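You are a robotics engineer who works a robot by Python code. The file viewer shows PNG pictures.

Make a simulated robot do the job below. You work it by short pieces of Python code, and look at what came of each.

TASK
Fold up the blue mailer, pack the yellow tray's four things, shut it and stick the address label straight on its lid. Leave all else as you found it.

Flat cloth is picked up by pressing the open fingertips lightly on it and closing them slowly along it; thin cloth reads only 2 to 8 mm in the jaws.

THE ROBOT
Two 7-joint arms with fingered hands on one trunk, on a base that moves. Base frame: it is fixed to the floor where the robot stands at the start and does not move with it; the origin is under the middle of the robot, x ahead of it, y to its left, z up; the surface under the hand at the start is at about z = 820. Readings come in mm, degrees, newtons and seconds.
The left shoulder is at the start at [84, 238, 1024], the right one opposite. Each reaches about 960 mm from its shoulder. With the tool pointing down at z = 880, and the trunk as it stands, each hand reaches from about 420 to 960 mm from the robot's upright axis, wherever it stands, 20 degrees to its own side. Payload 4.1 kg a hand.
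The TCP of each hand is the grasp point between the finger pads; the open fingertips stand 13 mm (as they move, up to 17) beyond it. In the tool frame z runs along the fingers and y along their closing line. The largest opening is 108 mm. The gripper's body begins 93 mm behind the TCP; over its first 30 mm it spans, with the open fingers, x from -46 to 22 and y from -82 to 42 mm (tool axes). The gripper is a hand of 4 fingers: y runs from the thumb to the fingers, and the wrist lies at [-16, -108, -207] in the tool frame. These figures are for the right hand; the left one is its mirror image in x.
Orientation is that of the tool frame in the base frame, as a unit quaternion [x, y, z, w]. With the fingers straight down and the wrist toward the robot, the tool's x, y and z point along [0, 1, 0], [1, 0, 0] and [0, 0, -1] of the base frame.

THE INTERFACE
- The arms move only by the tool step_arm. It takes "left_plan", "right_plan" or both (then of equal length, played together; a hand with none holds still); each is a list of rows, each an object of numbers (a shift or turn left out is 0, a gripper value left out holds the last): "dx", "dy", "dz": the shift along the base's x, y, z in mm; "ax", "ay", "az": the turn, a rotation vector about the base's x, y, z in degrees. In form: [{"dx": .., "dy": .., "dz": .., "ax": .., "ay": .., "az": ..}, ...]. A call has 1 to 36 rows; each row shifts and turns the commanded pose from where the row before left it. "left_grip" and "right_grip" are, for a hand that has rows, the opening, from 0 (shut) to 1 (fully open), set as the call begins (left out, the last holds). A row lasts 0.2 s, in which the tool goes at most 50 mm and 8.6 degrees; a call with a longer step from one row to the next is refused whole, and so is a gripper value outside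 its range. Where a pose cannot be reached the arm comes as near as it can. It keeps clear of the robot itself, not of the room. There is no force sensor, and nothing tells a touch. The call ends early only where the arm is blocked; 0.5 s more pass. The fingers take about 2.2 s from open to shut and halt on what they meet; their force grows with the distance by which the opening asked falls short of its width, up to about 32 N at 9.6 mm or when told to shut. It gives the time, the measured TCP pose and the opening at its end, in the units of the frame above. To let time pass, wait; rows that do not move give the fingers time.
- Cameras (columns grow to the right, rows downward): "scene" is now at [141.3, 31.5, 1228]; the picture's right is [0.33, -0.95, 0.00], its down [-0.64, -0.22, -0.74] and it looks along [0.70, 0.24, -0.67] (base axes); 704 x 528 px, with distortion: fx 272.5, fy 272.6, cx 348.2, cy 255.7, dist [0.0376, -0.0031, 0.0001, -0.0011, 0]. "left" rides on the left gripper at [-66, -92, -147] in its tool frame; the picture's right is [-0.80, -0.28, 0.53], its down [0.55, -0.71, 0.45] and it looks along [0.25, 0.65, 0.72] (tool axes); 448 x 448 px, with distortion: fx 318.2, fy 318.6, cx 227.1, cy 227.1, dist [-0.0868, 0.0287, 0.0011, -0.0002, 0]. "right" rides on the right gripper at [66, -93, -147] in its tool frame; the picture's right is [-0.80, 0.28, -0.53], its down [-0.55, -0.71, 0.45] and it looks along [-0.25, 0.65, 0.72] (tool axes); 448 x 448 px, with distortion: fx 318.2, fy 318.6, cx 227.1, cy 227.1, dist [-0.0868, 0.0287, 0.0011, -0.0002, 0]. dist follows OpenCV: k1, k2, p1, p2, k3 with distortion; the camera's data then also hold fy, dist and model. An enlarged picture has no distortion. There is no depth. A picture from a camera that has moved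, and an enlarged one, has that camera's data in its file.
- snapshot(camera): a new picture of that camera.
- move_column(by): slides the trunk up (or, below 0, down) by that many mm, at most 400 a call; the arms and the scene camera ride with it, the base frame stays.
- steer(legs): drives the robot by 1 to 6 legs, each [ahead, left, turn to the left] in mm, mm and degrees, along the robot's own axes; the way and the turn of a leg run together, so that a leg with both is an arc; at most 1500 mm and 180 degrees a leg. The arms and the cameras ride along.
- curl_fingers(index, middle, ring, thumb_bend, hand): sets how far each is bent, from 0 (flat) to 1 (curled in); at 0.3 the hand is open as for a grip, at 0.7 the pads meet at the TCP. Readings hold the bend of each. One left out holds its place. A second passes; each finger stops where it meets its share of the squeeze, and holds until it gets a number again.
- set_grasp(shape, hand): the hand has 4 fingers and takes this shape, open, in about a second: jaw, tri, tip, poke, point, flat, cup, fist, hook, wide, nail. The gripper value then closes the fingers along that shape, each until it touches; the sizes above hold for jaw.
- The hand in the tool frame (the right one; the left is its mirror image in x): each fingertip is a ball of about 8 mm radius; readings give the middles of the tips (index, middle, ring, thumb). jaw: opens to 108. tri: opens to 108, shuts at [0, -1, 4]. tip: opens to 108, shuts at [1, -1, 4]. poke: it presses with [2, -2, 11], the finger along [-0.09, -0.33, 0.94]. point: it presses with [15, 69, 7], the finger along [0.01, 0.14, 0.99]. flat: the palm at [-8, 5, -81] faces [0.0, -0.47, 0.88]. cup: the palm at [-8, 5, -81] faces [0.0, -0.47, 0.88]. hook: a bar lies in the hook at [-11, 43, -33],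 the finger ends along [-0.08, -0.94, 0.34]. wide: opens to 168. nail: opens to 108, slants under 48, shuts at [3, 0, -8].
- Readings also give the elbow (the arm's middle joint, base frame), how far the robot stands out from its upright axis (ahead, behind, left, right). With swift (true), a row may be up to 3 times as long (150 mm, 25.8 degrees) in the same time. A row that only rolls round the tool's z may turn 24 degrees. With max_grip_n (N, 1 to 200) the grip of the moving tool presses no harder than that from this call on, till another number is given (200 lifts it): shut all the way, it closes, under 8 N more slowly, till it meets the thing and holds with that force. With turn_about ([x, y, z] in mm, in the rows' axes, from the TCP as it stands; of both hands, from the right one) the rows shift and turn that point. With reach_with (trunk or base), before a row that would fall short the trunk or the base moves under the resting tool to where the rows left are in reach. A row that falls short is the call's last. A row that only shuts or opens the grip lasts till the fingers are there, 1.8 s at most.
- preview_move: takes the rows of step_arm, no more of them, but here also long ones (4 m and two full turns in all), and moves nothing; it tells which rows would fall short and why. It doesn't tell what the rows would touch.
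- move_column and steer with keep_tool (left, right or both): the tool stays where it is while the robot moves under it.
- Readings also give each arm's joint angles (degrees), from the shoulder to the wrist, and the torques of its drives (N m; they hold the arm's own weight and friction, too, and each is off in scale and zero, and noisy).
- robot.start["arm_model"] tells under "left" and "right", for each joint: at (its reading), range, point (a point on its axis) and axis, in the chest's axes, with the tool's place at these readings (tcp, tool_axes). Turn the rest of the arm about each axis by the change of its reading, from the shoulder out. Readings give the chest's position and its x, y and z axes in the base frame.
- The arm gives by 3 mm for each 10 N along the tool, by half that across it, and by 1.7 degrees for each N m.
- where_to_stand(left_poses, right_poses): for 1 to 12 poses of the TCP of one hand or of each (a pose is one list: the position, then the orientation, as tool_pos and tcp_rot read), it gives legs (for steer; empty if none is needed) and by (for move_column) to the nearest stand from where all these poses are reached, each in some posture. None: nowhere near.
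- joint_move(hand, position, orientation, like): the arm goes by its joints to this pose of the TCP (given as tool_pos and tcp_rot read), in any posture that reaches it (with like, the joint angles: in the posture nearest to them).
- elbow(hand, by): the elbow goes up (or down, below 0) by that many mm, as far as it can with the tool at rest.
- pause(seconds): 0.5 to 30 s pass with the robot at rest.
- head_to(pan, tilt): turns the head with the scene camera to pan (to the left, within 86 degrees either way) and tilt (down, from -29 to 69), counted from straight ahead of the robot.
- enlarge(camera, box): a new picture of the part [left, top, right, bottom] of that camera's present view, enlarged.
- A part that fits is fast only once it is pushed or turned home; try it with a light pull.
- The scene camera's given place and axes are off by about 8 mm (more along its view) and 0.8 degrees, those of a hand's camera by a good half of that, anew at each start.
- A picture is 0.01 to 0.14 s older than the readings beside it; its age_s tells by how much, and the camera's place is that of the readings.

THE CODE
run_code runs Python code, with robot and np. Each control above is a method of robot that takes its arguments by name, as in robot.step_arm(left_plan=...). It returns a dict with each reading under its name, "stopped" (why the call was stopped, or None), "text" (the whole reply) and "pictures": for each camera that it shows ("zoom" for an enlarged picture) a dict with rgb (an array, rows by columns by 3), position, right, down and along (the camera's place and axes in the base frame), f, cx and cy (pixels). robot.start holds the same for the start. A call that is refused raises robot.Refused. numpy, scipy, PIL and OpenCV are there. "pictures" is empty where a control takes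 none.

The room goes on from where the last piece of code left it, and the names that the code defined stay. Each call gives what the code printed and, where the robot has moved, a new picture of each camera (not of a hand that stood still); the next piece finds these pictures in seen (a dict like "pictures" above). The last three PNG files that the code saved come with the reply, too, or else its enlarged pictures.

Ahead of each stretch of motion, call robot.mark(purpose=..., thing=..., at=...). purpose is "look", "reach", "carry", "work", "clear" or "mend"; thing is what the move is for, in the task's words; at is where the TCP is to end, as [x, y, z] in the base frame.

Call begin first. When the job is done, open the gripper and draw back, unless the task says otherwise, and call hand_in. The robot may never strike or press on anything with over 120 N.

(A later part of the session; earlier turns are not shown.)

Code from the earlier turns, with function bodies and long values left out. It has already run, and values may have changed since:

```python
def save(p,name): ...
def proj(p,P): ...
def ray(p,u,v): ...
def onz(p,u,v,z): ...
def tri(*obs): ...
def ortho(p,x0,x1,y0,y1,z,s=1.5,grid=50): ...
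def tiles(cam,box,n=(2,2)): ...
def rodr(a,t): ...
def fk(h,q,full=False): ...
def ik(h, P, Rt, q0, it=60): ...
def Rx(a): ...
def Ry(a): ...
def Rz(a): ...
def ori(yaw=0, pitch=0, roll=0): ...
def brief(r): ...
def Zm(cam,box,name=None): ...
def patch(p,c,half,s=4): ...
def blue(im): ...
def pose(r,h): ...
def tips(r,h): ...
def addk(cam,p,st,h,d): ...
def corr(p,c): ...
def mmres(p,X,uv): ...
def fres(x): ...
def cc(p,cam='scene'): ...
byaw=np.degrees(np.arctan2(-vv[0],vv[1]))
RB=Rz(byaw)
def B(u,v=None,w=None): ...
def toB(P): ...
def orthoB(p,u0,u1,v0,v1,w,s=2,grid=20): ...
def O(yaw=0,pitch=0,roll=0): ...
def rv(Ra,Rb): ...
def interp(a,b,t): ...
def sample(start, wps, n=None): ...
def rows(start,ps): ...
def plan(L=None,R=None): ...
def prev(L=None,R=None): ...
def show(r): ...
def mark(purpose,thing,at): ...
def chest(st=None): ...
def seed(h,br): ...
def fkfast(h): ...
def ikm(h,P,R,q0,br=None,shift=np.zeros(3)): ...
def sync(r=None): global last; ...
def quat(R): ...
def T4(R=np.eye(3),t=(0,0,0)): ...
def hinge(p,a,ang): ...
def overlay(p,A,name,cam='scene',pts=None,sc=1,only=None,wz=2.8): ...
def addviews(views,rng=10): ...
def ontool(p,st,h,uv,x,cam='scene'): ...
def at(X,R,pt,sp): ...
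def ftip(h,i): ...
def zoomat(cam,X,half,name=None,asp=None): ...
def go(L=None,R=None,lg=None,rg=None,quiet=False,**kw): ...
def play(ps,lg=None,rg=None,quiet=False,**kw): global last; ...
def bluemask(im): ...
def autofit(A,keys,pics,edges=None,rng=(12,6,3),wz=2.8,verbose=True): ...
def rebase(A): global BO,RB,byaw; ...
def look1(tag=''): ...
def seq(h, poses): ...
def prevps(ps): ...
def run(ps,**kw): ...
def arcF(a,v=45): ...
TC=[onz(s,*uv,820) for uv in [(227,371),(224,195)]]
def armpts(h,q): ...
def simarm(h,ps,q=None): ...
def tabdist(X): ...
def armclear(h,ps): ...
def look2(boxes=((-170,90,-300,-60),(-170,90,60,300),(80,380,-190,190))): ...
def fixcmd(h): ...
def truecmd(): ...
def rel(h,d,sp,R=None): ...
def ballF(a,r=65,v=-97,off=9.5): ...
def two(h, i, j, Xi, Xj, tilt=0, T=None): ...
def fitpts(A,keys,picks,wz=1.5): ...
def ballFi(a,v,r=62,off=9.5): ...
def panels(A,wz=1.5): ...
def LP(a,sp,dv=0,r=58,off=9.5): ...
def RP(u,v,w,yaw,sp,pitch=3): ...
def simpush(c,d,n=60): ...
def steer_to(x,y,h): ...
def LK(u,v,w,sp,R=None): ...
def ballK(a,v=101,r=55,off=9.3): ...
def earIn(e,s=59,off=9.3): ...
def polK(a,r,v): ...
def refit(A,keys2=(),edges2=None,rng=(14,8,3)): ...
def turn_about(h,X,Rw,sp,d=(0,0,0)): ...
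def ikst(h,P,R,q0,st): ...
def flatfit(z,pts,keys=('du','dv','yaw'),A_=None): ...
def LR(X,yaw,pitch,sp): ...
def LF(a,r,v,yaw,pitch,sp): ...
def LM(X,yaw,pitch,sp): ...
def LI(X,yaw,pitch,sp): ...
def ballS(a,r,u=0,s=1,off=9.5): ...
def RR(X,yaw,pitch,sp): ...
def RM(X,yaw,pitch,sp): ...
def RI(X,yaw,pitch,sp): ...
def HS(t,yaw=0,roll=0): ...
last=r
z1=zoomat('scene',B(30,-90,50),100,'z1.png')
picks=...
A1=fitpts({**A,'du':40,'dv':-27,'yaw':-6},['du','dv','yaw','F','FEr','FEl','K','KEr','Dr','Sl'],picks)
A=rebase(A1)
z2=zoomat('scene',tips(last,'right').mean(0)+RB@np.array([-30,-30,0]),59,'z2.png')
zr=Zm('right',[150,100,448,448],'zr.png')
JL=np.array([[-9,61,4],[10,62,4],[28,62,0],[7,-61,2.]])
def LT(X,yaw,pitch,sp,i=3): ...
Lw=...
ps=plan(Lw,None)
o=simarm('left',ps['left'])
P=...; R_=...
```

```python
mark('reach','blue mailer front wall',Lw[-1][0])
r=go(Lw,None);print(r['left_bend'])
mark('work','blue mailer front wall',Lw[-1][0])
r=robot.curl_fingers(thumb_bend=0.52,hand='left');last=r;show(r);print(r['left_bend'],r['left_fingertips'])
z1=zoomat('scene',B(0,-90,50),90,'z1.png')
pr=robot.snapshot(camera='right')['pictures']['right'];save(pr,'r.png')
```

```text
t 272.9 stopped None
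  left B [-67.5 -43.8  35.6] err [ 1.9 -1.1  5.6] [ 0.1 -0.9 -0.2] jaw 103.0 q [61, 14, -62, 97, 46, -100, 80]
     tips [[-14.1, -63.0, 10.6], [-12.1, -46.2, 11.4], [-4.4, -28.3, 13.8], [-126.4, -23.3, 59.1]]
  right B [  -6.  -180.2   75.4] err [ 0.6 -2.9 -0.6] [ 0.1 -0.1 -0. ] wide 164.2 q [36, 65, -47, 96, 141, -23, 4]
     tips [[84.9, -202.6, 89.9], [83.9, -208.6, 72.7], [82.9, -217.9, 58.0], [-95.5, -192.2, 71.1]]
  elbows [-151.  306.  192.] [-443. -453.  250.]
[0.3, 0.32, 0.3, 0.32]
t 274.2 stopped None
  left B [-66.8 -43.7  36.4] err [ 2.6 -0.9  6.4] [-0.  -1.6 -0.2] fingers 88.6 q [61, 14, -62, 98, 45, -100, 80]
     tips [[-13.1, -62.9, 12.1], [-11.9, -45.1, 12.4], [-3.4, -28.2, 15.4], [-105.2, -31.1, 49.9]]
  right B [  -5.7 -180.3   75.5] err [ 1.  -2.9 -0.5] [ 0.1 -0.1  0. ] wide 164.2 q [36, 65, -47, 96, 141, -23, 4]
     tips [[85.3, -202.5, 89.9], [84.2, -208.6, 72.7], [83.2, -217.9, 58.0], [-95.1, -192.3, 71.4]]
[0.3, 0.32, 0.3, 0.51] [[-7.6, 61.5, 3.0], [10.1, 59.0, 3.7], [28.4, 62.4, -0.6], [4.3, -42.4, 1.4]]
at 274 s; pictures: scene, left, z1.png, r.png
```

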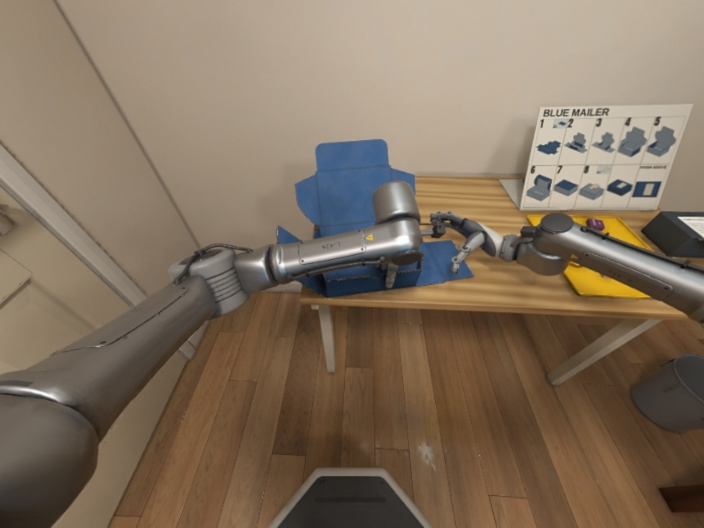

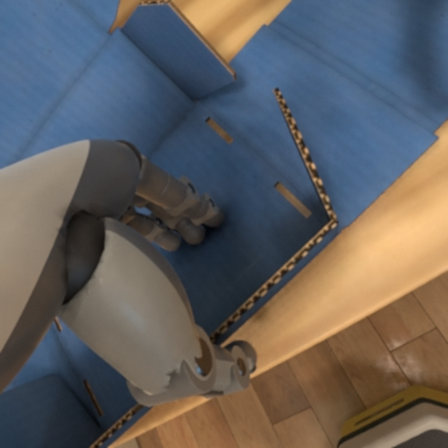

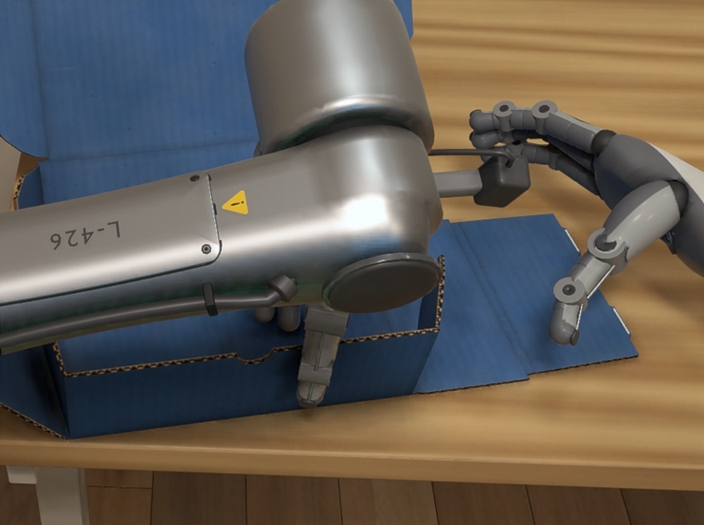

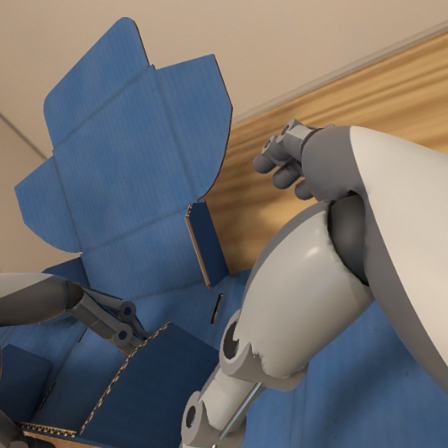

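```python
pl=seen['left']
A1=fitpts({**A,'F':78},['du','dv','yaw','F','FEr'],[(z1,'scene','Ir',2,(553,214)),(z1,'scene','Ir',1,(639,355)),(z1,'scene','F',1,(436,330)),(z1,'scene','F',2,(66,374)),(z1,'scene','F',3,(67,436)),(pl,'left','FEr',3,(277,90))])
r=robot.curl_fingers(thumb_bend=0.66,hand='left');last=r
mark('reach','blue mailer back wall',B(15,-90,55))
r=robot.curl_fingers(index=0,middle=0,ring=0,hand='right');last=r;show(r);print(r['left_bend'],r['left_fingertips'],r['right_bend'],r['right_fingertips'])
z1=zoomat('scene',B(0,-90,50),90,'z1.png')
z2=zoomat('scene',tips(last,'right').mean(0)+RB@np.array([-30,-30,0]),59,'z2.png')
zr=Zm('right',[150,100,448,448],'zr.png')
```

```text
{'du': 0.0, 'dv': 0.3, 'yaw': -0.3, 'F': 81.7, 'FEr': 65.2} [-0.6  1.  -1.1  1.   0.6 -0.3 -1.   0.4  2.  -0.5 -0.4 -0.8]
t 276.8 stopped None
  left B [-67.2 -43.6  36.4] err [ 2.2 -0.8  6.4] [ 0.1 -1.6 -0.1] fingers 71.7 q [61, 14, -62, 98, 45, -100, 80]
     tips [[-13.5, -62.7, 12.0], [-12.3, -44.8, 12.3], [-3.8, -27.9, 15.3], [-91.5, -37.0, 41.7]]
  right B [  -5.8 -180.2   75.6] err [ 0.9 -2.9 -0.4] [ 0.1 -0.1 -0. ] fingers 180.1 q [36, 65, -47, 96, 141, -23, 4]
     tips [[95.4, -209.7, 96.5], [87.5, -201.6, 67.8], [89.8, -219.3, 51.6], [-95.2, -192.2, 71.3]]
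[0.3, 0.32, 0.3, 0.45] [[-7.6, 61.5, 3.0], [10.1, 59.0, 3.7], [28.4, 62.4, -0.6], [1.4, -25.4, 3.8]] [0.0, 0.12, 0.06, 0.0] [[12.2, 103.3, -27.1], [-12.3, 94.7, -10.3], [-33.4, 98.4, -21.2], [-10.3, -88.2, -16.5]]
at 277 s; pictures: scene, right, left, z1.png, z2.png, zr.png
```

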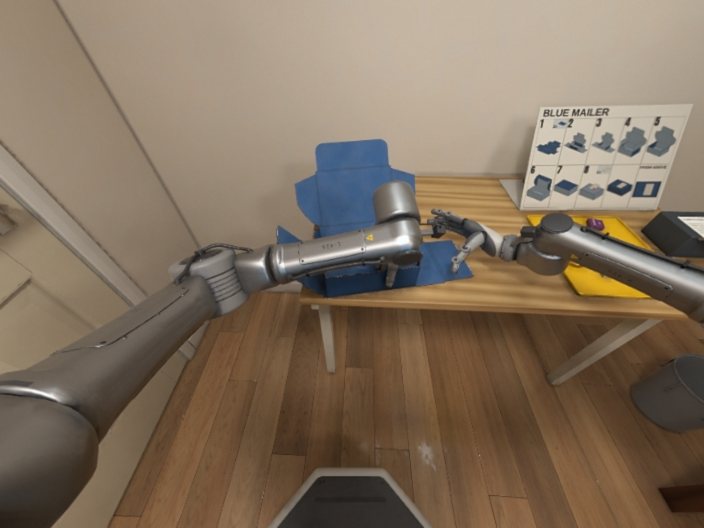

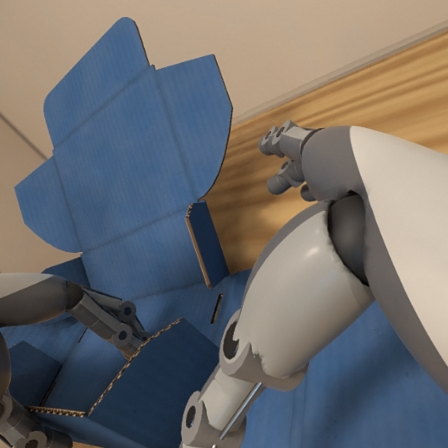

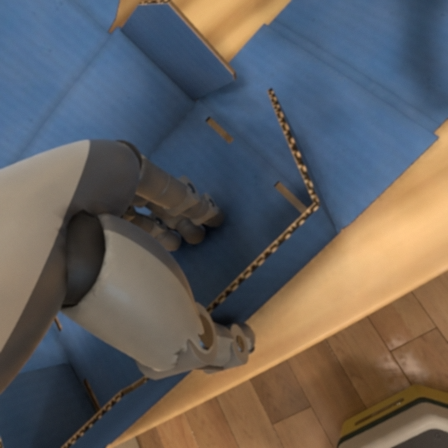

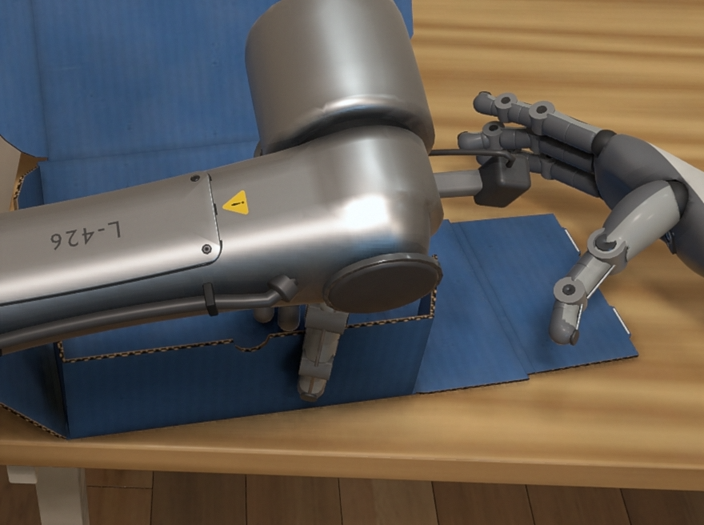

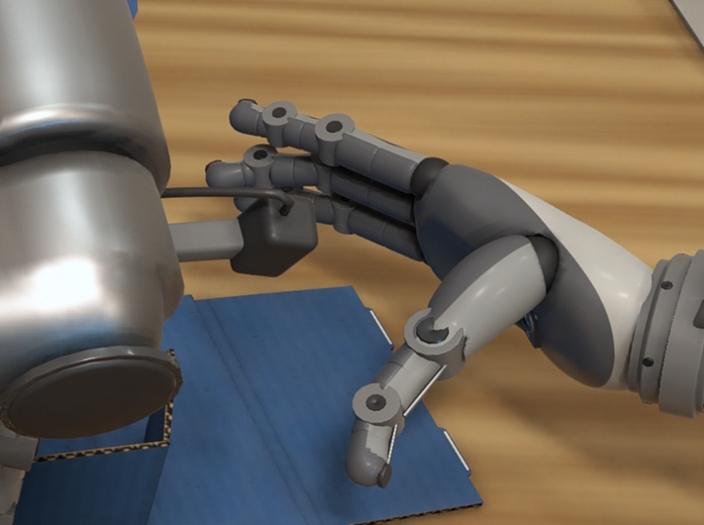

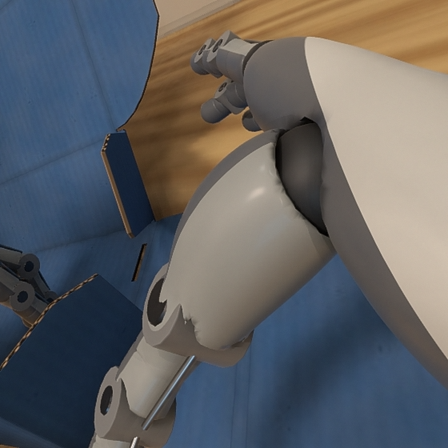

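```python
pl=seen['left']
A1=fitpts({**A,'F':89},['du','dv','yaw','F','FEr'],[(z1,'scene','Ir',2,(553,214)),(z1,'scene','Ir',1,(639,355)),(z1,'scene','F',1,(432,317)),(z1,'scene','F',2,(65,359)),(z1,'scene','F',3,(67,436)),(pl,'left','FEr',3,(271,90))])
A=rebase(A1)
def chain(pts,rad,n=5):
    o=[]
    for a,b,ra,rb in zip(pts,pts[1:],rad,rad[1:]):
        for t in np.linspace(0,1,n,endpoint=False): o.append(np.r_[np.array(a)*(1-t)+np.array(b)*t,ra*(1-t)+rb*t])
    o.append(np.r_[pts[-1],rad[-1]]);return np.array(o)
HW={'th':chain([(-10.3,-88.2,-16.5),(-4,-70,-27),(2,-48,-56),(10,-28,-104)],[8.5,9.5,12,17],8),
'ix':chain([(12.2,103.3,-27.1),(11.5,90,-39),(11,72,-59),(10,33,-87)],[8,9,9.5,10]),
'mi':chain([(-12.3,94.7,-10.3),(-12,87,-29),(-11,70,-55),(-9,33,-87)],[8,9,9.5,10]),
'rg':chain([(-33.4,98.4,-21.2),(-32,88,-36),(-30,70,-57),(-27,31,-87)],[8,9,9.5,10]),
'palm':np.vstack([chain([(x,25,-95),(x,-45,-140)],[16,22]) for x in (-33,-10,8)])}
def pdist(X,P):
    n=np.cross(P[1]-P[0],P[-1]-P[0]);n/=np.linalg.norm(n);d=(X-P[0])@n;Q=X-d[:,None]*n;ins=np.ones(len(X),bool);best=np.full(len(X),1e9);C=np.zeros_like(X)
    for a,b in zip(P,np.roll(P,-1,0)):
        e=b-a;ins&=(np.cross(e,Q-a)@n>=0);t=np.clip((X-a)@e/(e@e),0,1);c=a+t[:,None]*e;dd=np.linalg.norm(X-c,axis=1);m=dd<best;best[m]=dd[m];C[m]=c[m]
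    best[ins]=np.abs(d[ins]);C[ins]=Q[ins];return best,C
def clear(P,R_,A_,H=HW,names=('F','K','L','FEr','KEr','Dr','Sr'),thr=8):
    Pn=panels(A_);out=[]
    for k,S in H.items():
        X=toB(P+S[:,:3]@R_.T)
        for n in names:
            d,C=pdist(X,Pn[n]);g=d-S[:,3]-1.4;i=g.argmin()
            if g[i]<thr: out.append((k,n,round(g[i],1),C[i].round().tolist(),((X[i]-C[i])/max(d[i],1e-6)).round(2).tolist()))
    return out
def HS2(t,roll,yaw=0):
    c,s=np.cos(np.radians(roll)),np.sin(np.radians(roll));Rv=np.array([[c,0,s],[0,1,0],[-s,0,c]])
    return RB@Rz(yaw)@Rv@RB.T@HS(t)
for t,roll,yaw in [(25,10,0),(35,10,0),(45,10,0),(45,8,-5),(55,8,0),(35,12,-5)]:
    R_=HS2(t,roll,yaw);tp=HW['th'][4,:3]
    P=B(-79.5,-98,88.5)-R_@tp
    print(t,roll,yaw,'TCP',toB(P).round(),{k:toB(P+R_@HW[k][0,:3]).round().tolist() for k in ('th','ix','mi','rg')})
    for K in (78,88):
        print('   K',K,clear(P,R_,{**A,'F':90,'K':K,'L':2},thr=3))
```

```text
5.0, 76.0], 'mi': [90.0, -90.0, 49.0], 'rg': [91.0, -109.0, 34.0]}
   K 78 [('th', 'F', np.float64(0.5), [-76.0, -98.0, 78.0], [-0.27, 0.0, 0.96]), ('ix', 'K', np.float64(-5.7), [93.0, -104.0, 77.0], [0.24, 0.0, 0.97]), ('ix', 'L', np.float64(-9.9), [93.0, -104.0, 82.0], [0.98, 0.0, -0.17]), ('ix', 'KEr', np.float64(0.2), [92.0, -112.0, 75.0], [-0.08, 0.64, 0.77]), ('ix', 'Dr', np.float64(-8.7), [93.0, -105.0, 82.0], [0.21, 0.98, -0.04]), ('mi', 'K', np.float64(-9.6), [87.0, -97.0, 53.0], [0.98, 0.0, -0.21]), ('mi', 'KEr', np.float64(-9.4), [78.0, -117.0, 64.0], [-0.37, 0.93, 0.08]), ('rg', 'K', np.float64(-6.3), [84.0, -112.0, 38.0], [0.92, -0.35, -0.19]), ('rg', 'KEr', np.float64(-6.3), [84.0, -112.0, 38.0], [0.92, -0.35, -0.19])]
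   K 88 [('th', 'F', np.float64(0.5), [-76.0, -98.0, 78.0], [-0.27, 0.0, 0.96]), ('ix', 'K', np.float64(-0.5), [79.0, -112.0, 79.0], [0.55, -0.06, 0.84]), ('ix', 'L', np.float64(-0.8), [79.0, -105.0, 87.0], [0.56, -0.83, 0.0]), ('ix', 'KEr', np.float64(1.7), [79.0, -112.0, 76.0], [0.45, -0.05, 0.89]), ('ix', 'Dr', np.float64(-9.5), [79.0, -120.0, 92.0], [-1.0, -0.02, 0.0]), ('mi', 'K', np.float64(-8.2), [79.0, -111.0, 61.0], [1.0, 0.0, -0.03]), ('mi', 'KEr', np.float64(-7.9), [79.0, -112.0, 61.0], [0.88, 0.47, -0.03]), ('rg', 'K', np.float64(-1.4), [78.0, -112.0, 42.0], [0.69, -0.72, -0.02]), ('rg', 'KEr', np.float64(-1.4), [78.0, -112.0, 42.0], [0.69, -0.72, -0.02])]
35 10 0 TCP [ -3. -76.  68.] {'th': [-89.0, -96.0, 85.0], 'ix': [103.0, -91.0, 75.0], 'mi': [90.0, -92.0, 48.0], 'rg': [92.0, -113.0, 36.0]}
   K 78 [('th', 'F', np.float64(0.5), [-76.0, -98.0, 78.0], [-0.27, 0.0, 0.96]), ('ix', 'K', np.float64(-5.2), [93.0, -97.0, 77.0], [0.74, 0.0, 0.67]), ('ix', 'L', np.float64(-9.9), [93.0, -99.0, 82.0], [0.98, 0.0, -0.17]), ('ix', 'Dr', np.float64(-6.1), [94.0, -105.0, 84.0], [-0.54, 0.84, 0.1]), ('mi', 'K', np.float64(-9.6), [87.0, -98.0, 53.0], [0.98, 0.0, -0.21]), ('mi', 'KEr', np.float64(-10.2), [76.0, -119.0, 71.0], [0.37, -0.93, -0.08]), ('rg', 'K', np.float64(-4.2), [85.0, -112.0, 41.0], [0.55, -0.82, -0.12]), ('rg', 'KEr', np.float64(-4.2), [85.0, -112.0, 41.0], [0.55, -0.82, -0.12])]
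   K 88 [('th', 'F', np.float64(0.5), [-76.0, -98.0, 78.0], [-0.27, 0.0, 0.96]), ('ix', 'K', np.float64(1.4), [79.0, -105.0, 79.0], [0.76, 0.0, 0.65]), ('ix', 'L', np.float64(-4.0), [79.0, -105.0, 90.0], [0.88, -0.47, 0.0]), ('ix', 'Dr', np.float64(-10.2), [79.0, -115.0, 95.0], [-1.0, -0.02, 0.0]), ('mi', 'K', np.float64(-8.1), [79.0, -112.0, 67.0], [-0.11, -0.99, 0.0]), ('mi', 'KEr', np.float64(-8.4), [78.0, -113.0, 67.0], [0.37, -0.93, -0.01]), ('mi', 'Dr', np.float64(2.5), [79.0, -120.0, 86.0], [-0.5, -0.27, -0.83]), ('rg', 'K', np.float64(0.9), [78.0, -112.0, 43.0], [0.77, -0.63, -0.03]), ('rg', 'KEr', np.float64(0.9), [78.0, -112.0, 43.0], [0.77, -0.63, -0.03])]
45 10 0 TCP [ -3. -78.  65.] {'th': [-89.0, -97.0, 84.0], 'ix': [103.0, -88.0, 74.0], 'mi': [90.0, -94.0, 47.0], 'rg': [92.0, -116.0, 39.0]}
   K 78 [('th', 'F', np.float64(0.5), [-76.0, -98.0, 78.0], [-0.27, 0.0, 0.96]), ('ix', 'K', np.float64(-5.5), [93.0, -93.0, 77.0], [0.78, 0.0, 0.62]), ('ix', 'L', np.float64(-9.9), [93.0, -95.0, 82.0], [0.98, 0.0, -0.17]), ('ix', 'Dr', np.float64(-2.7), [94.0, -105.0, 86.0], [-0.75, 0.65, 0.13]), ('mi', 'K', np.float64(-9.6), [87.0, -99.0, 53.0], [0.98, 0.0, -0.21]), ('mi', 'KEr', np.float64(-9.4), [73.0, -120.0, 78.0], [0.28, -0.39, 0.88]), ('rg', 'K', np.float64(-2.0), [85.0, -112.0, 43.0], [0.67, -0.73, -0.14]), ('rg', 'KEr', np.float64(-2.0), [85.0, -112.0, 43.0], [0.67, -0.73, -0.14])]
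   K 88 [('th', 'F', np.float64(0.5), [-76.0, -98.0, 78.0], [-0.27, 0.0, 0.96]), ('ix', 'K', np.float64(2.0), [79.0, -100.0, 79.0], [0.73, 0.0, 0.68]), ('ix', 'L', np.float64(-7.6), [79.0, -105.0, 94.0], [0.97, -0.23, 0.0]), ('ix', 'Dr', np.float64(-10.7), [79.0, -109.0, 97.0], [-1.0, -0.02, 0.0]), ('mi', 'K', np.float64(-9.5), [79.0, -112.0, 70.0], [0.09, -1.0, -0.0]), ('mi', 'L', np.float64(1.8), [79.0, -105.0, 79.0], [-0.02, -0.69, -0.72]), ('mi', 'KEr', np.float64(-9.5), [79.0, -113.0, 70.0], [0.37, -0.93, -0.01]), ('mi', 'Dr', np.float64(-1.8), [79.0, -119.0, 85.0], [-0.65, -0.24, -0.72]), ('rg', 'K', np.float64(3.0), [78.0, -112.0, 47.0], [0.69, -0.72, -0.02]), ('rg', 'KEr', np.float64(3.0), [78.0, -112.0, 47.0], [0.69, -0.72, -0.02])]
45 8 -5 TCP [ -1. -84.  67.] {'th': [-89.0, -96.0, 84.0], 'ix': [104.0, -104.0, 80.0], 'mi': [91.0, -108.0, 53.0], 'rg': [91.0, -131.0, 45.0]}
   K 78 [('th', 'F', np.float64(0.5), [-76.0, -98.0, 78.0], [-0.27, 0.0, 0.96]), ('ix', 'K', np.float64(-0.6), [93.0, -107.0, 77.0], [0.65, 0.0, 0.76]), ('ix', 'L', np.float64(-5.8), [94.0, -105.0, 87.0], [0.43, -0.9, -0.08]), ('ix', 'KEr', np.float64(2.6), [92.0, -112.0, 75.0], [0.31, 0.29, 0.9]), ('ix', 'Dr', np.float64(-9.1), [95.0, -110.0, 88.0], [-0.98, -0.02, 0.17]), ('mi', 'K', np.float64(-8.7), [89.0, -112.0, 58.0], [-0.55, -0.82, 0.12]), ('mi', 'KEr', np.float64(-9.2), [88.0, -113.0, 58.0], [0.37, -0.93, -0.08])]
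   K 88 [('th', 'F', np.float64(0.5), [-76.0, -98.0, 78.0], [-0.27, 0.0, 0.96]), ('ix', 'L', np.float64(2.1), [79.0, -105.0, 93.0], [0.66, -0.75, 0.0]), ('ix', 'Dr', np.float64(-9.5), [79.0, -120.0, 100.0], [1.0, 0.02, 0.0]), ('mi', 'K', np.float64(-1.4), [79.0, -112.0, 64.0], [0.74, -0.67, -0.03]), ('mi', 'KEr', np.float64(-1.4), [79.0, -112.0, 64.0], [0.74, -0.67, -0.03]), ('mi', 'Dr', np.float64(1.3), [80.0, -124.0, 88.0], [-0.43, -0.57, -0.71])]
55 8 0 TCP [ -3. -80.  64.] {'th': [-89.0, -98.0, 84.0], 'ix': [103.0, -85.0, 78.0], 'mi': [91.0, -96.0, 52.0], 'rg': [94.0, -119.0, 48.0]}
   K 78 [('th', 'F', np.float64(0.5), [-76.0, -98.0, 78.0], [-0.51, 0.0, 0.86]), ('ix', 'K', np.float64(-1.7), [93.0, -88.0, 77.0], [0.73, 0.0, 0.69]), ('ix', 'L', np.float64(-9.6), [94.0, -91.0, 87.0], [-0.98, 0.0, 0.17]), ('ix', 'Dr', np.float64(1.7), [95.0, -105.0, 92.0], [-0.57, 0.82, 0.1]), ('mi', 'K', np.float64(-9.7), [89.0, -100.0, 59.0], [0.98, 0.0, -0.21]), ('mi', 'L', np.float64(0.9), [93.0, -105.0, 77.0], [-0.87, -0.35, -0.35]), ('mi', 'KEr', np.float64(-5.0), [82.0, -117.0, 76.0], [-0.32, 0.89, 0.32]), ('mi', 'Dr', np.float64(2.0), [93.0, -106.0, 80.0], [-0.83, -0.22, -0.51]), ('rg', 'K', np.float64(0.1), [87.0, -112.0, 52.0], [0.53, -0.84, -0.11]), ('rg', 'KEr', np.float64(0.1), [87.0, -112.0, 52.0], [0.53, -0.84, -0.11])]
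   K 88 [('th', 'F', np.float64(0.5), [-76.0, -98.0, 78.0], [-0.51, 0.0, 0.86]), ('ix', 'L', np.float64(-10.5), [79.0, -102.0, 104.0], [-1.0, 0.0, 0.0]), ('ix', 'Dr', np.float64(-7.9), [79.0, -105.0, 104.0], [-0.09, 1.0, 0.0]), ('mi', 'K', np.float64(-9.9), [79.0, -112.0, 78.0], [1.0, 0.0, -0.03]), ('mi', 'L', np.float64(-3.7), [79.0, -105.0, 79.0], [0.1, -0.99, -0.12]), ('mi', 'KEr', np.float64(-8.6), [79.0, -112.0, 76.0], [0.4, 0.37, 0.84]), ('mi', 'Dr', np.float64(-8.3), [79.0, -114.0, 84.0], [-0.92, -0.14, -0.38])]
35 12 -5 TCP [ -2. -83.  66.] {'th': [-89.0, -95.0, 85.0], 'ix': [103.0, -107.0, 69.0], 'mi': [88.0, -106.0, 42.0], 'rg': [88.0, -127.0, 30.0]}
   K 78 [('th', 'F', np.float64(0.5), [-76.0, -98.0, 78.0], [-0.27, 0.0, 0.96]), ('ix', 'K', np.float64(-8.2), [92.0, -112.0, 76.0], [0.16, -0.99, -0.03]), ('ix', 'L', np.float64(-1.4), [93.0, -105.0, 77.0], [0.3, -0.89, -0.34]), ('ix', 'KEr', np.float64(-7.8), [92.0, -113.0, 75.0], [0.38, -0.76, 0.53]), ('ix', 'Dr', np.float64(-4.7), [94.0, -115.0, 82.0], [-0.61, -0.27, -0.75]), ('mi', 'K', np.float64(-9.3), [86.0, -112.0, 47.0], [-0.98, 0.0, 0.21]), ('mi', 'KEr', np.float64(-9.2), [86.0, -113.0, 47.0], [-0.37, 0.93, 0.08])]
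   K 88 [('th', 'F', np.float64(0.5), [-76.0, -98.0, 78.0], [-0.27, 0.0, 0.96]), ('ix', 'K', np.float64(-0.1), [79.0, -112.0, 79.0], [0.73, -0.66, 0.18]), ('ix', 'KEr', np.float64(0.7), [79.0, -112.0, 76.0], [0.69, -0.61, 0.39]), ('ix', 'Dr', np.float64(-8.4), [80.0, -124.0, 88.0], [0.27, -0.59, -0.76]), ('mi', 'K', np.float64(-3.4), [78.0, -112.0, 49.0], [0.92, -0.38, -0.03]), ('mi', 'KEr', np.float64(-3.4), [78.0, -112.0, 49.0], [0.92, -0.38, -0.03])]
at 277 s; pictures: none, as the robot has not moved
```

```python
r=robot.curl_fingers(index=0.1,middle=0.12,ring=0.12,thumb_bend=0.26,hand='right');last=r;show(r);print(r['right_bend'],r['right_fingertips'])
z2=zoomat('scene',tips(last,'right').mean(0)+RB@np.array([-20,-30,0]),59,'z2.png')
zr=Zm('right',[150,100,448,448],'zr.png')
```

```text
t 277.7 stopped None
  left B [-67.  -44.   36.5] err [ 2.2 -0.8  6.5] [ 0.1 -1.6 -0.1] fingers 71.7 q [61, 14, -62, 98, 45, -100, 80]
     tips [[-13.2, -62.9, 12.1], [-12.1, -45.1, 12.4], [-3.7, -28.1, 15.4], [-91.3, -37.6, 41.8]]
  right B [  -5.  -180.4   75.6] err [ 0.9 -2.9 -0.4] [ 0.1 -0.1  0. ] fingers 143.6 q [36, 65, -47, 96, 141, -23, 4]
     tips [[86.1, -196.2, 91.2], [88.8, -196.9, 67.7], [83.0, -210.0, 49.3], [-69.5, -177.5, 67.4]]
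[0.1, 0.12, 0.12, 0.3] [[11.5, 92.0, -13.7], [-10.7, 94.8, -6.2], [-32.6, 89.9, -12.6], [-8.3, -64.5, 1.0]]
at 278 s; pictures: scene, right, z2.png, zr.png
```

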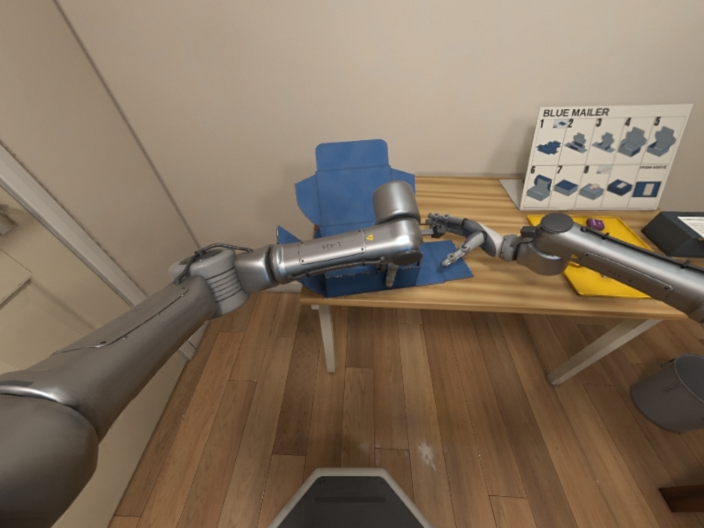

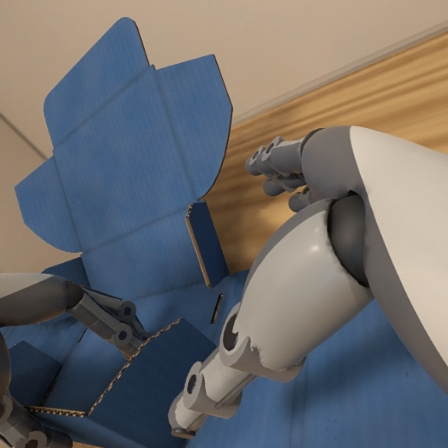

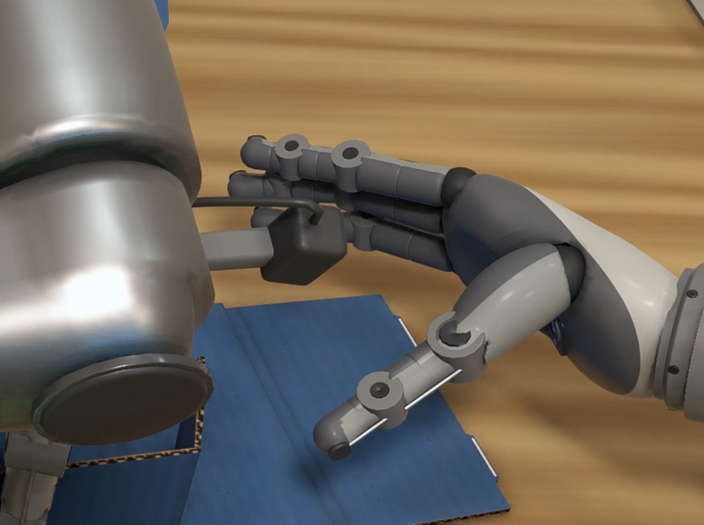

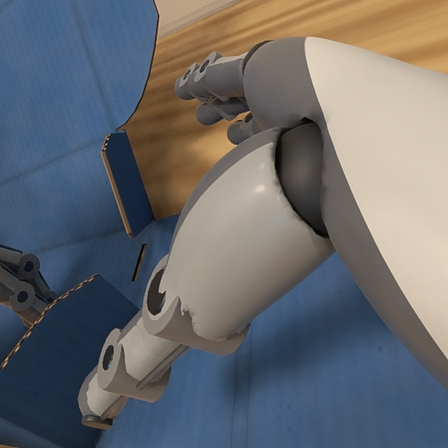

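```python
def handR(T):
    T=np.array(T);H={}
    for k,i,m in (('ix',0,(10,33,-87)),('mi',1,(-9,33,-90)),('rg',2,(-27,31,-87))):
        H[k]=chain([T[i],np.array(m)],[8.3,10],24)
    b=np.array([10,-28,-104.]);t=T[3];H['th']=chain([t,t+(b-t)*.2,t+(b-t)*.53,b],[8.5,9.5,12,17],8);H['palm']=HW['palm'];return H
H1=handR(last['right_fingertips'])
def Kof(P,R_,H,lo=50):
    for K in np.arange(lo,100,0.5):
        Pn=panels({**A,'F':90,'K':K});n=np.array([np.sin(np.radians(K)),0,-np.cos(np.radians(K))]);ok=True
        for k in ('ix','mi','rg'):
            X=toB(P+H[k][:,:3]@R_.T);d,C=pdist(X,Pn['K']);g=d-H[k][:,3]-1.4
            ins=(X[:,1]>-112.5)&((X-[76.5,0,1.5])@n<0)
            if g.min()<0 or ins.any(): ok=False
        if ok: return K
print(A['F'],A['FEr'],A['K'],A['KEr'])
def place(t,roll,yaw,x,back,H=H1):
    R_=HS2(t,roll,yaw);e=np.radians(A['FEr']);l=x/np.sin(e);E=np.array([-76.5+x,-112.5-l*np.cos(e),76.5-3*l/47.5])
    S=H['th'];s=np.linalg.norm(S[:,:3]-S[0,:3],axis=1);c=np.array([np.interp(back,s,S[:,j]) for j in range(4)])
    d=RB.T@R_@(S[0,:3]-S[8,:3]);n=np.cross(d,[np.sin(e),-np.cos(e),-0.06]);n/=np.linalg.norm(n)*np.sign(n[2])
    return B(E+n*c[3])-R_@c[:3],R_,n
for t,roll,yaw,x,back in [(12,12,0,36,18),(12,14,0,36,25),(12,14,5,36,18),(8,14,5,36,22),(15,16,8,36,18),(12,14,0,42,25),(5,14,0,40,28)]:
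    P,R_,n=place(t,roll,yaw,x,back);K=Kof(P,R_,H1)
    print((t,roll,yaw,x,back),'TCP',toB(P).round(),'n',n.round(2),{k:toB(P+R_@H1[k][0,:3]).round().tolist() for k in ('th','ix','mi','rg')},'K',K)
    print('    ',[(a,b,float(c),d) for a,b,c,d,e in clear(P,R_,{**A,'K':K or 90,'L':2},H1,thr=3)])
```

```text
89.44628564020034 65.00092969973285 54.1068585325674 68.0043977504183
(12, 12, 0, 36, 18) TCP [  20. -109.   72.] n [0.24 0.39 0.89] {'th': [-45.0, -110.0, 77.0], 'ix': [112.0, -120.0, 67.0], 'mi': [110.0, -117.0, 43.0], 'rg': [101.0, -128.0, 25.0]} K 66.0
     [('ix', 'K', 0.2, [107.0, -112.0, 69.0]), ('ix', 'KEr', 0.2, [107.0, -112.0, 69.0]), ('ix', 'Dr', 1.4, [111.0, -120.0, 78.0]), ('th', 'FEr', -1.6, [-39.0, -130.0, 74.0])]
(12, 14, 0, 36, 25) TCP [  16. -103.   69.] n [0.23 0.38 0.9 ] {'th': [-48.0, -104.0, 76.0], 'ix': [109.0, -114.0, 60.0], 'mi': [106.0, -111.0, 37.0], 'rg': [97.0, -122.0, 18.0]} K 71.0
     [('ix', 'K', 0.2, [98.0, -112.0, 64.0]), ('ix', 'KEr', 0.2, [98.0, -112.0, 64.0]), ('mi', 'K', 2.5, [91.0, -112.0, 44.0]), ('mi', 'KEr', 2.5, [91.0, -112.0, 44.0]), ('th', 'FEr', -1.6, [-39.0, -130.0, 74.0])]
(12, 14, 5, 36, 18) TCP [  18. -104.   70.] n [0.25 0.42 0.87] {'th': [-47.0, -110.0, 77.0], 'ix': [111.0, -107.0, 61.0], 'mi': [108.0, -104.0, 38.0], 'rg': [99.0, -116.0, 20.0]} K 73.5
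     [('ix', 'K', 0.0, [96.0, -112.0, 68.0]), ('ix', 'KEr', 0.0, [96.0, -112.0, 68.0]), ('mi', 'K', 2.1, [90.0, -112.0, 47.0]), ('mi', 'KEr', 2.1, [90.0, -112.0, 47.0]), ('th', 'FEr', -1.6, [-39.0, -130.0, 74.0])]
(8, 14, 5, 36, 22) TCP [  16. -101.   71.] n [0.22 0.33 0.92] {'th': [-49.0, -107.0, 78.0], 'ix': [109.0, -105.0, 61.0], 'mi': [106.0, -101.0, 38.0], 'rg': [97.0, -111.0, 19.0]} K 76.5
     [('ix', 'K', 0.4, [92.0, -112.0, 67.0]), ('ix', 'KEr', 0.4, [92.0, -112.0, 67.0]), ('mi', 'K', 0.8, [87.0, -112.0, 46.0]), ('mi', 'KEr', 0.8, [87.0, -112.0, 46.0]), ('rg', 'K', 2.5, [82.0, -112.0, 25.0]), ('rg', 'KEr', 2.5, [82.0, -112.0, 25.0]), ('th', 'FEr', -1.6, [-40.0, -130.0, 74.0])]
(15, 16, 8, 36, 18) TCP [  16. -100.   67.] n [0.29 0.5  0.82] {'th': [-47.0, -110.0, 76.0], 'ix': [109.0, -98.0, 55.0], 'mi': [105.0, -97.0, 32.0], 'rg': [97.0, -110.0, 15.0]} K 78.5
     [('ix', 'K', 0.2, [89.0, -112.0, 65.0]), ('ix', 'KEr', 0.2, [89.0, -112.0, 65.0]), ('mi', 'K', 1.4, [85.0, -112.0, 44.0]), ('mi', 'KEr', 1.4, [85.0, -112.0, 44.0]), ('th', 'FEr', -1.5, [-39.0, -130.0, 74.0])]
(12, 14, 0, 42, 25) TCP [  22. -106.   68.] n [0.23 0.38 0.9 ] {'th': [-42.0, -107.0, 76.0], 'ix': [115.0, -117.0, 60.0], 'mi': [112.0, -114.0, 36.0], 'rg': [103.0, -125.0, 18.0]} K 64.0
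     [('ix', 'K', 0.1, [107.0, -112.0, 64.0]), ('ix', 'KEr', 0.1, [107.0, -112.0, 64.0]), ('th', 'FEr', -1.6, [-34.0, -133.0, 74.0])]
(5, 14, 0, 40, 28) TCP [  19. -104.   71.] n [0.17 0.24 0.96] {'th': [-45.0, -103.0, 79.0], 'ix': [112.0, -116.0, 61.0], 'mi': [109.0, -111.0, 38.0], 'rg': [99.0, -119.0, 19.0]} K 67.5
     [('ix', 'K', 0.0, [103.0, -112.0, 65.0]), ('ix', 'KEr', 0.0, [103.0, -112.0, 65.0]), ('mi', 'K', 1.8, [94.0, -112.0, 45.0]), ('mi', 'KEr', 1.8, [94.0, -112.0, 45.0]), ('th', 'FEr', -1.7, [-34.0, -133.0, 74.0])]
at 278 s; pictures: none, as the robot has not moved
```

```python
Pf,Rf,n=place(5,15,4,36,24);print(n.round(2),toB(Pf).round(),Kof(Pf,Rf,H1),{k:toB(Pf+Rf@H1[k][0,:3]).round().tolist() for k in ('th','ix','mi','rg')})
cI=H1['ix'][3,:3];XI=toB(Pf+Rf@cI);print(XI.round())
def HP(du,dv,dw,roll,sp,t=5): return at(B(XI+np.array([du,dv,dw])),HS2(t,roll,4),cI,sp)
Rw=[HP(38,-45,4,16,25,10),HP(44,-18,-4,21,18),HP(42,2,-6,21,12),HP(20,2,-3,21,12),HP(0,0,0,20,10)]
ps=plan(None,Rw);o=simarm('right',ps['right']);print(np.array([q for q,_ in o]).round()[::2],armclear('right',ps['right'])[0])
for P,R_ in ps['right']:
    K=Kof(P,R_,H1,54);print(toB(P).round(),K,[(a,b,float(c)) for a,b,c,d,e in clear(P,R_,{**A,'K':K or 90,'L':2},H1,thr=2)],toB(P+R_@H1['rg'][0,:3]).round()[2])
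print(prev(None,Rw)[1][:300])
```

```text
[0.18 0.25 0.95] [  15. -101.   71.] 76.0 {'th': [-49.0, -106.0, 79.0], 'ix': [108.0, -108.0, 59.0], 'mi': [104.0, -102.0, 37.0], 'rg': [95.0, -111.0, 17.0]}
[ 102. -117.   62.]
[[ 34.  56. -37.  90. 124. -34.  21.]
 [ 37.  41. -25.  77. 113. -54.  32.]
 [ 35.  35. -20.  79. 105. -56.  41.]
 [ 32.  33. -17.  83. 100. -57.  44.]
 [ 28.  33. -14.  89.  97. -58.  46.]] 112
[  16. -166.   75.] 54.0 [] 38.0
[  38. -155.   75.] 54.0 [] 28.0
[  54. -142.   75.] 54.0 [] 20.0
[  59. -125.   75.] 54.0 [] 16.0
[  60. -112.   75.] 54.0 [] 13.0
[  58. -100.   74.] 54.0 [] 12.0
[ 47. -99.  75.] 54.0 [('ix', 'K', 1.7), ('ix', 'Dr', -0.1)] 14.0
[ 36. -99.  77.] 61.0 [('ix', 'K', 0.5), ('ix', 'KEr', 0.5)] 15.0
[  26. -100.   78.] 67.5 [('ix', 'K', 0.0), ('ix', 'KEr', 0.0), ('mi', 'K', 0.5), ('mi', 'KEr', 0.5)] 17.0
[  16. -101.   78.] 83.5 [('rg', 'K', 0.0), ('rg', 'KEr', 0.0)] 18.0
every row is in reach
right fingertips at the last pose, as now bent (base frame): [[478.0, 588.0, 878.0], [471.0, 591.0, 856.0], [464.0, 579.0, 839.0], [334.0, 530.0, 913.0]]
at 278 s; pictures: scene
```

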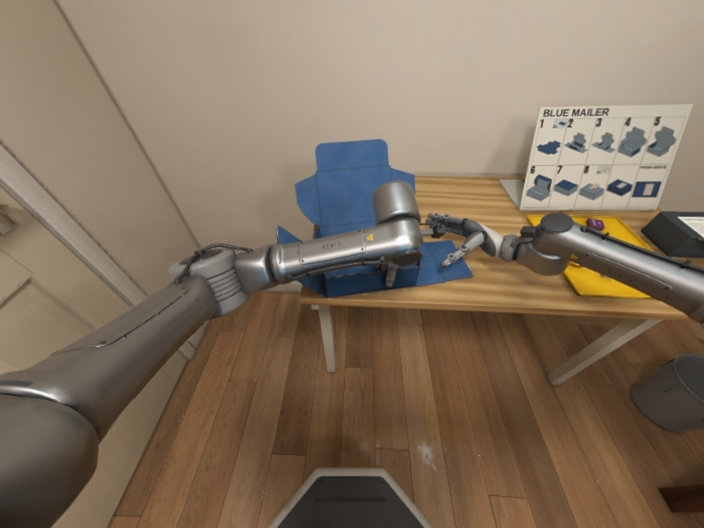

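```python
Rw=[HP(36,-45,6,15,25,10),HP(42,-18,-1,19,18),HP(40,2,-3,19.5,12),HP(20,2,-1,19,12),HP(1,0,1,17.5,10)]
mark('work','blue mailer back wall',Rw[-1][0])
r=go(None,Rw)
z1=zoomat('scene',B(20,-110,60),70,'z1.png')
pl=robot.snapshot(camera='left')['pictures']['left'];save(pl,'l.png')
```

```text
t 280.2 stopped None
  left B [-67.  -44.1  36.6] err [ 2.2 -0.9  6.6] [ 0.1 -1.7 -0. ] fingers 71.6 q [61, 14, -62, 98, 45, -100, 80]
     tips [[-13.1, -63.0, 12.4], [-12.0, -45.1, 12.7], [-3.7, -28.2, 15.7], [-91.4, -37.7, 41.9]]
  right B [  17.1 -101.7   76.5] err [ 0.6 -0.4  0.9] [-0.1  0.2 -0.1] fingers 143.7 q [42, 55, -49, 88, 140, -33, 23]
     tips [[109.5, -108.8, 60.8], [104.2, -101.8, 37.6], [94.1, -112.0, 19.3], [-46.8, -105.8, 88.1]]
  elbows [-158.  308.  197.] [-386. -412.  221.]
at 280 s; pictures: scene, right, z1.png, l.png
```

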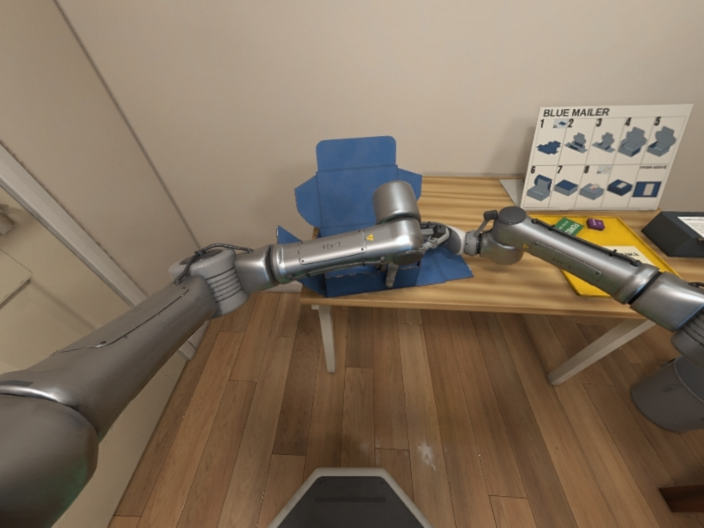

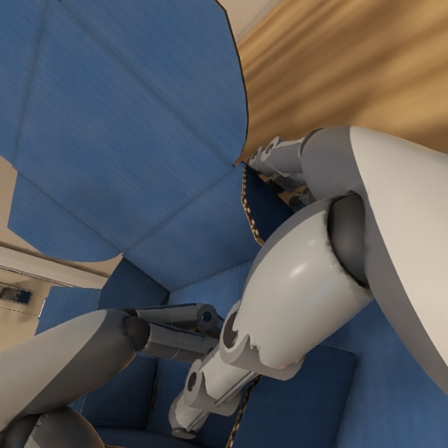

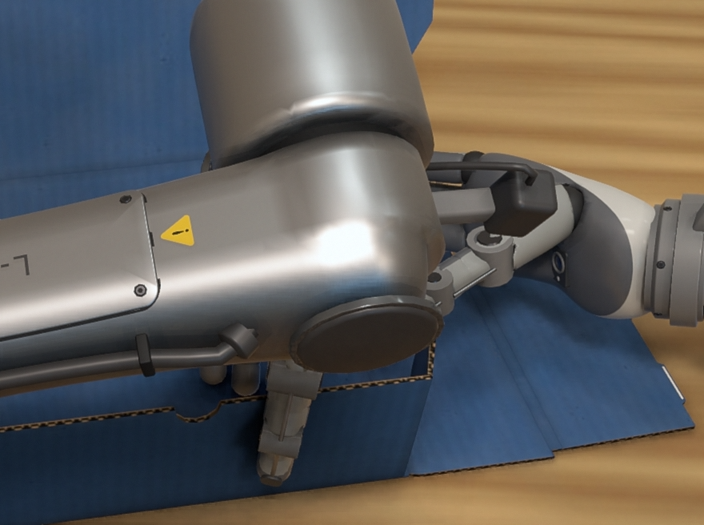

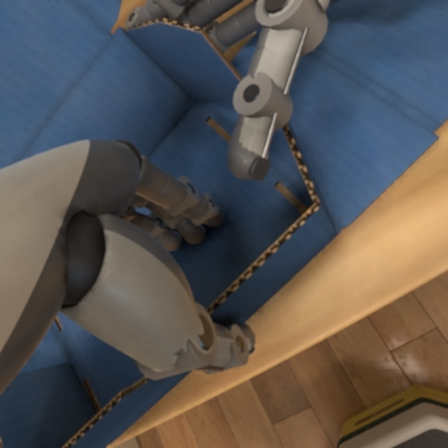

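```python
Rw=[HP(0,1,-1,13.5,5),HP(0,1,-2,10.5,0.5)]
mark('work','blue mailer front right ear (hold)',Rw[-1][0])
r=go(None,Rw);print(r['right_fingertips'])
pl=robot.snapshot(camera='left')['pictures']['left'];pr=seen['right']
pr=robot.snapshot(camera='right')['pictures']['right']
zl=Zm('left',[80,0,360,280],'zl.png');zr=Zm('right',[180,110,330,260],'zr.png')
```

```text
t 283.1 stopped None
  left B [-68.  -45.1  36.8] err [ 1.2 -1.8  6.8] [-0.1 -1.7 -0. ] fingers 68.9 q [61, 14, -62, 98, 45, -100, 80]
     tips [[-14.1, -63.9, 12.6], [-14.1, -45.6, 11.9], [-4.7, -29.1, 15.8], [-89.9, -39.8, 40.9]]
  right B [  14.9 -102.5   60.8] err [ 0.3 -2.  -1.4] [-0.2  0.  -0.1] fingers 143.8 q [37, 51, -42, 85, 140, -36, 13]
     tips [[108.3, -109.3, 55.6], [106.2, -102.3, 33.0], [98.5, -112.3, 13.6], [-49.3, -108.2, 65.1]]
  elbows [-158.  308.  197.] [-393. -402.  189.]
[[10.6, 92.1, -14.2], [-11.2, 94.6, -5.0], [-32.6, 89.9, -12.6], [-7.6, -64.2, -0.7]]
at 283 s; pictures: scene, right, left, zl.png, zr.png
```

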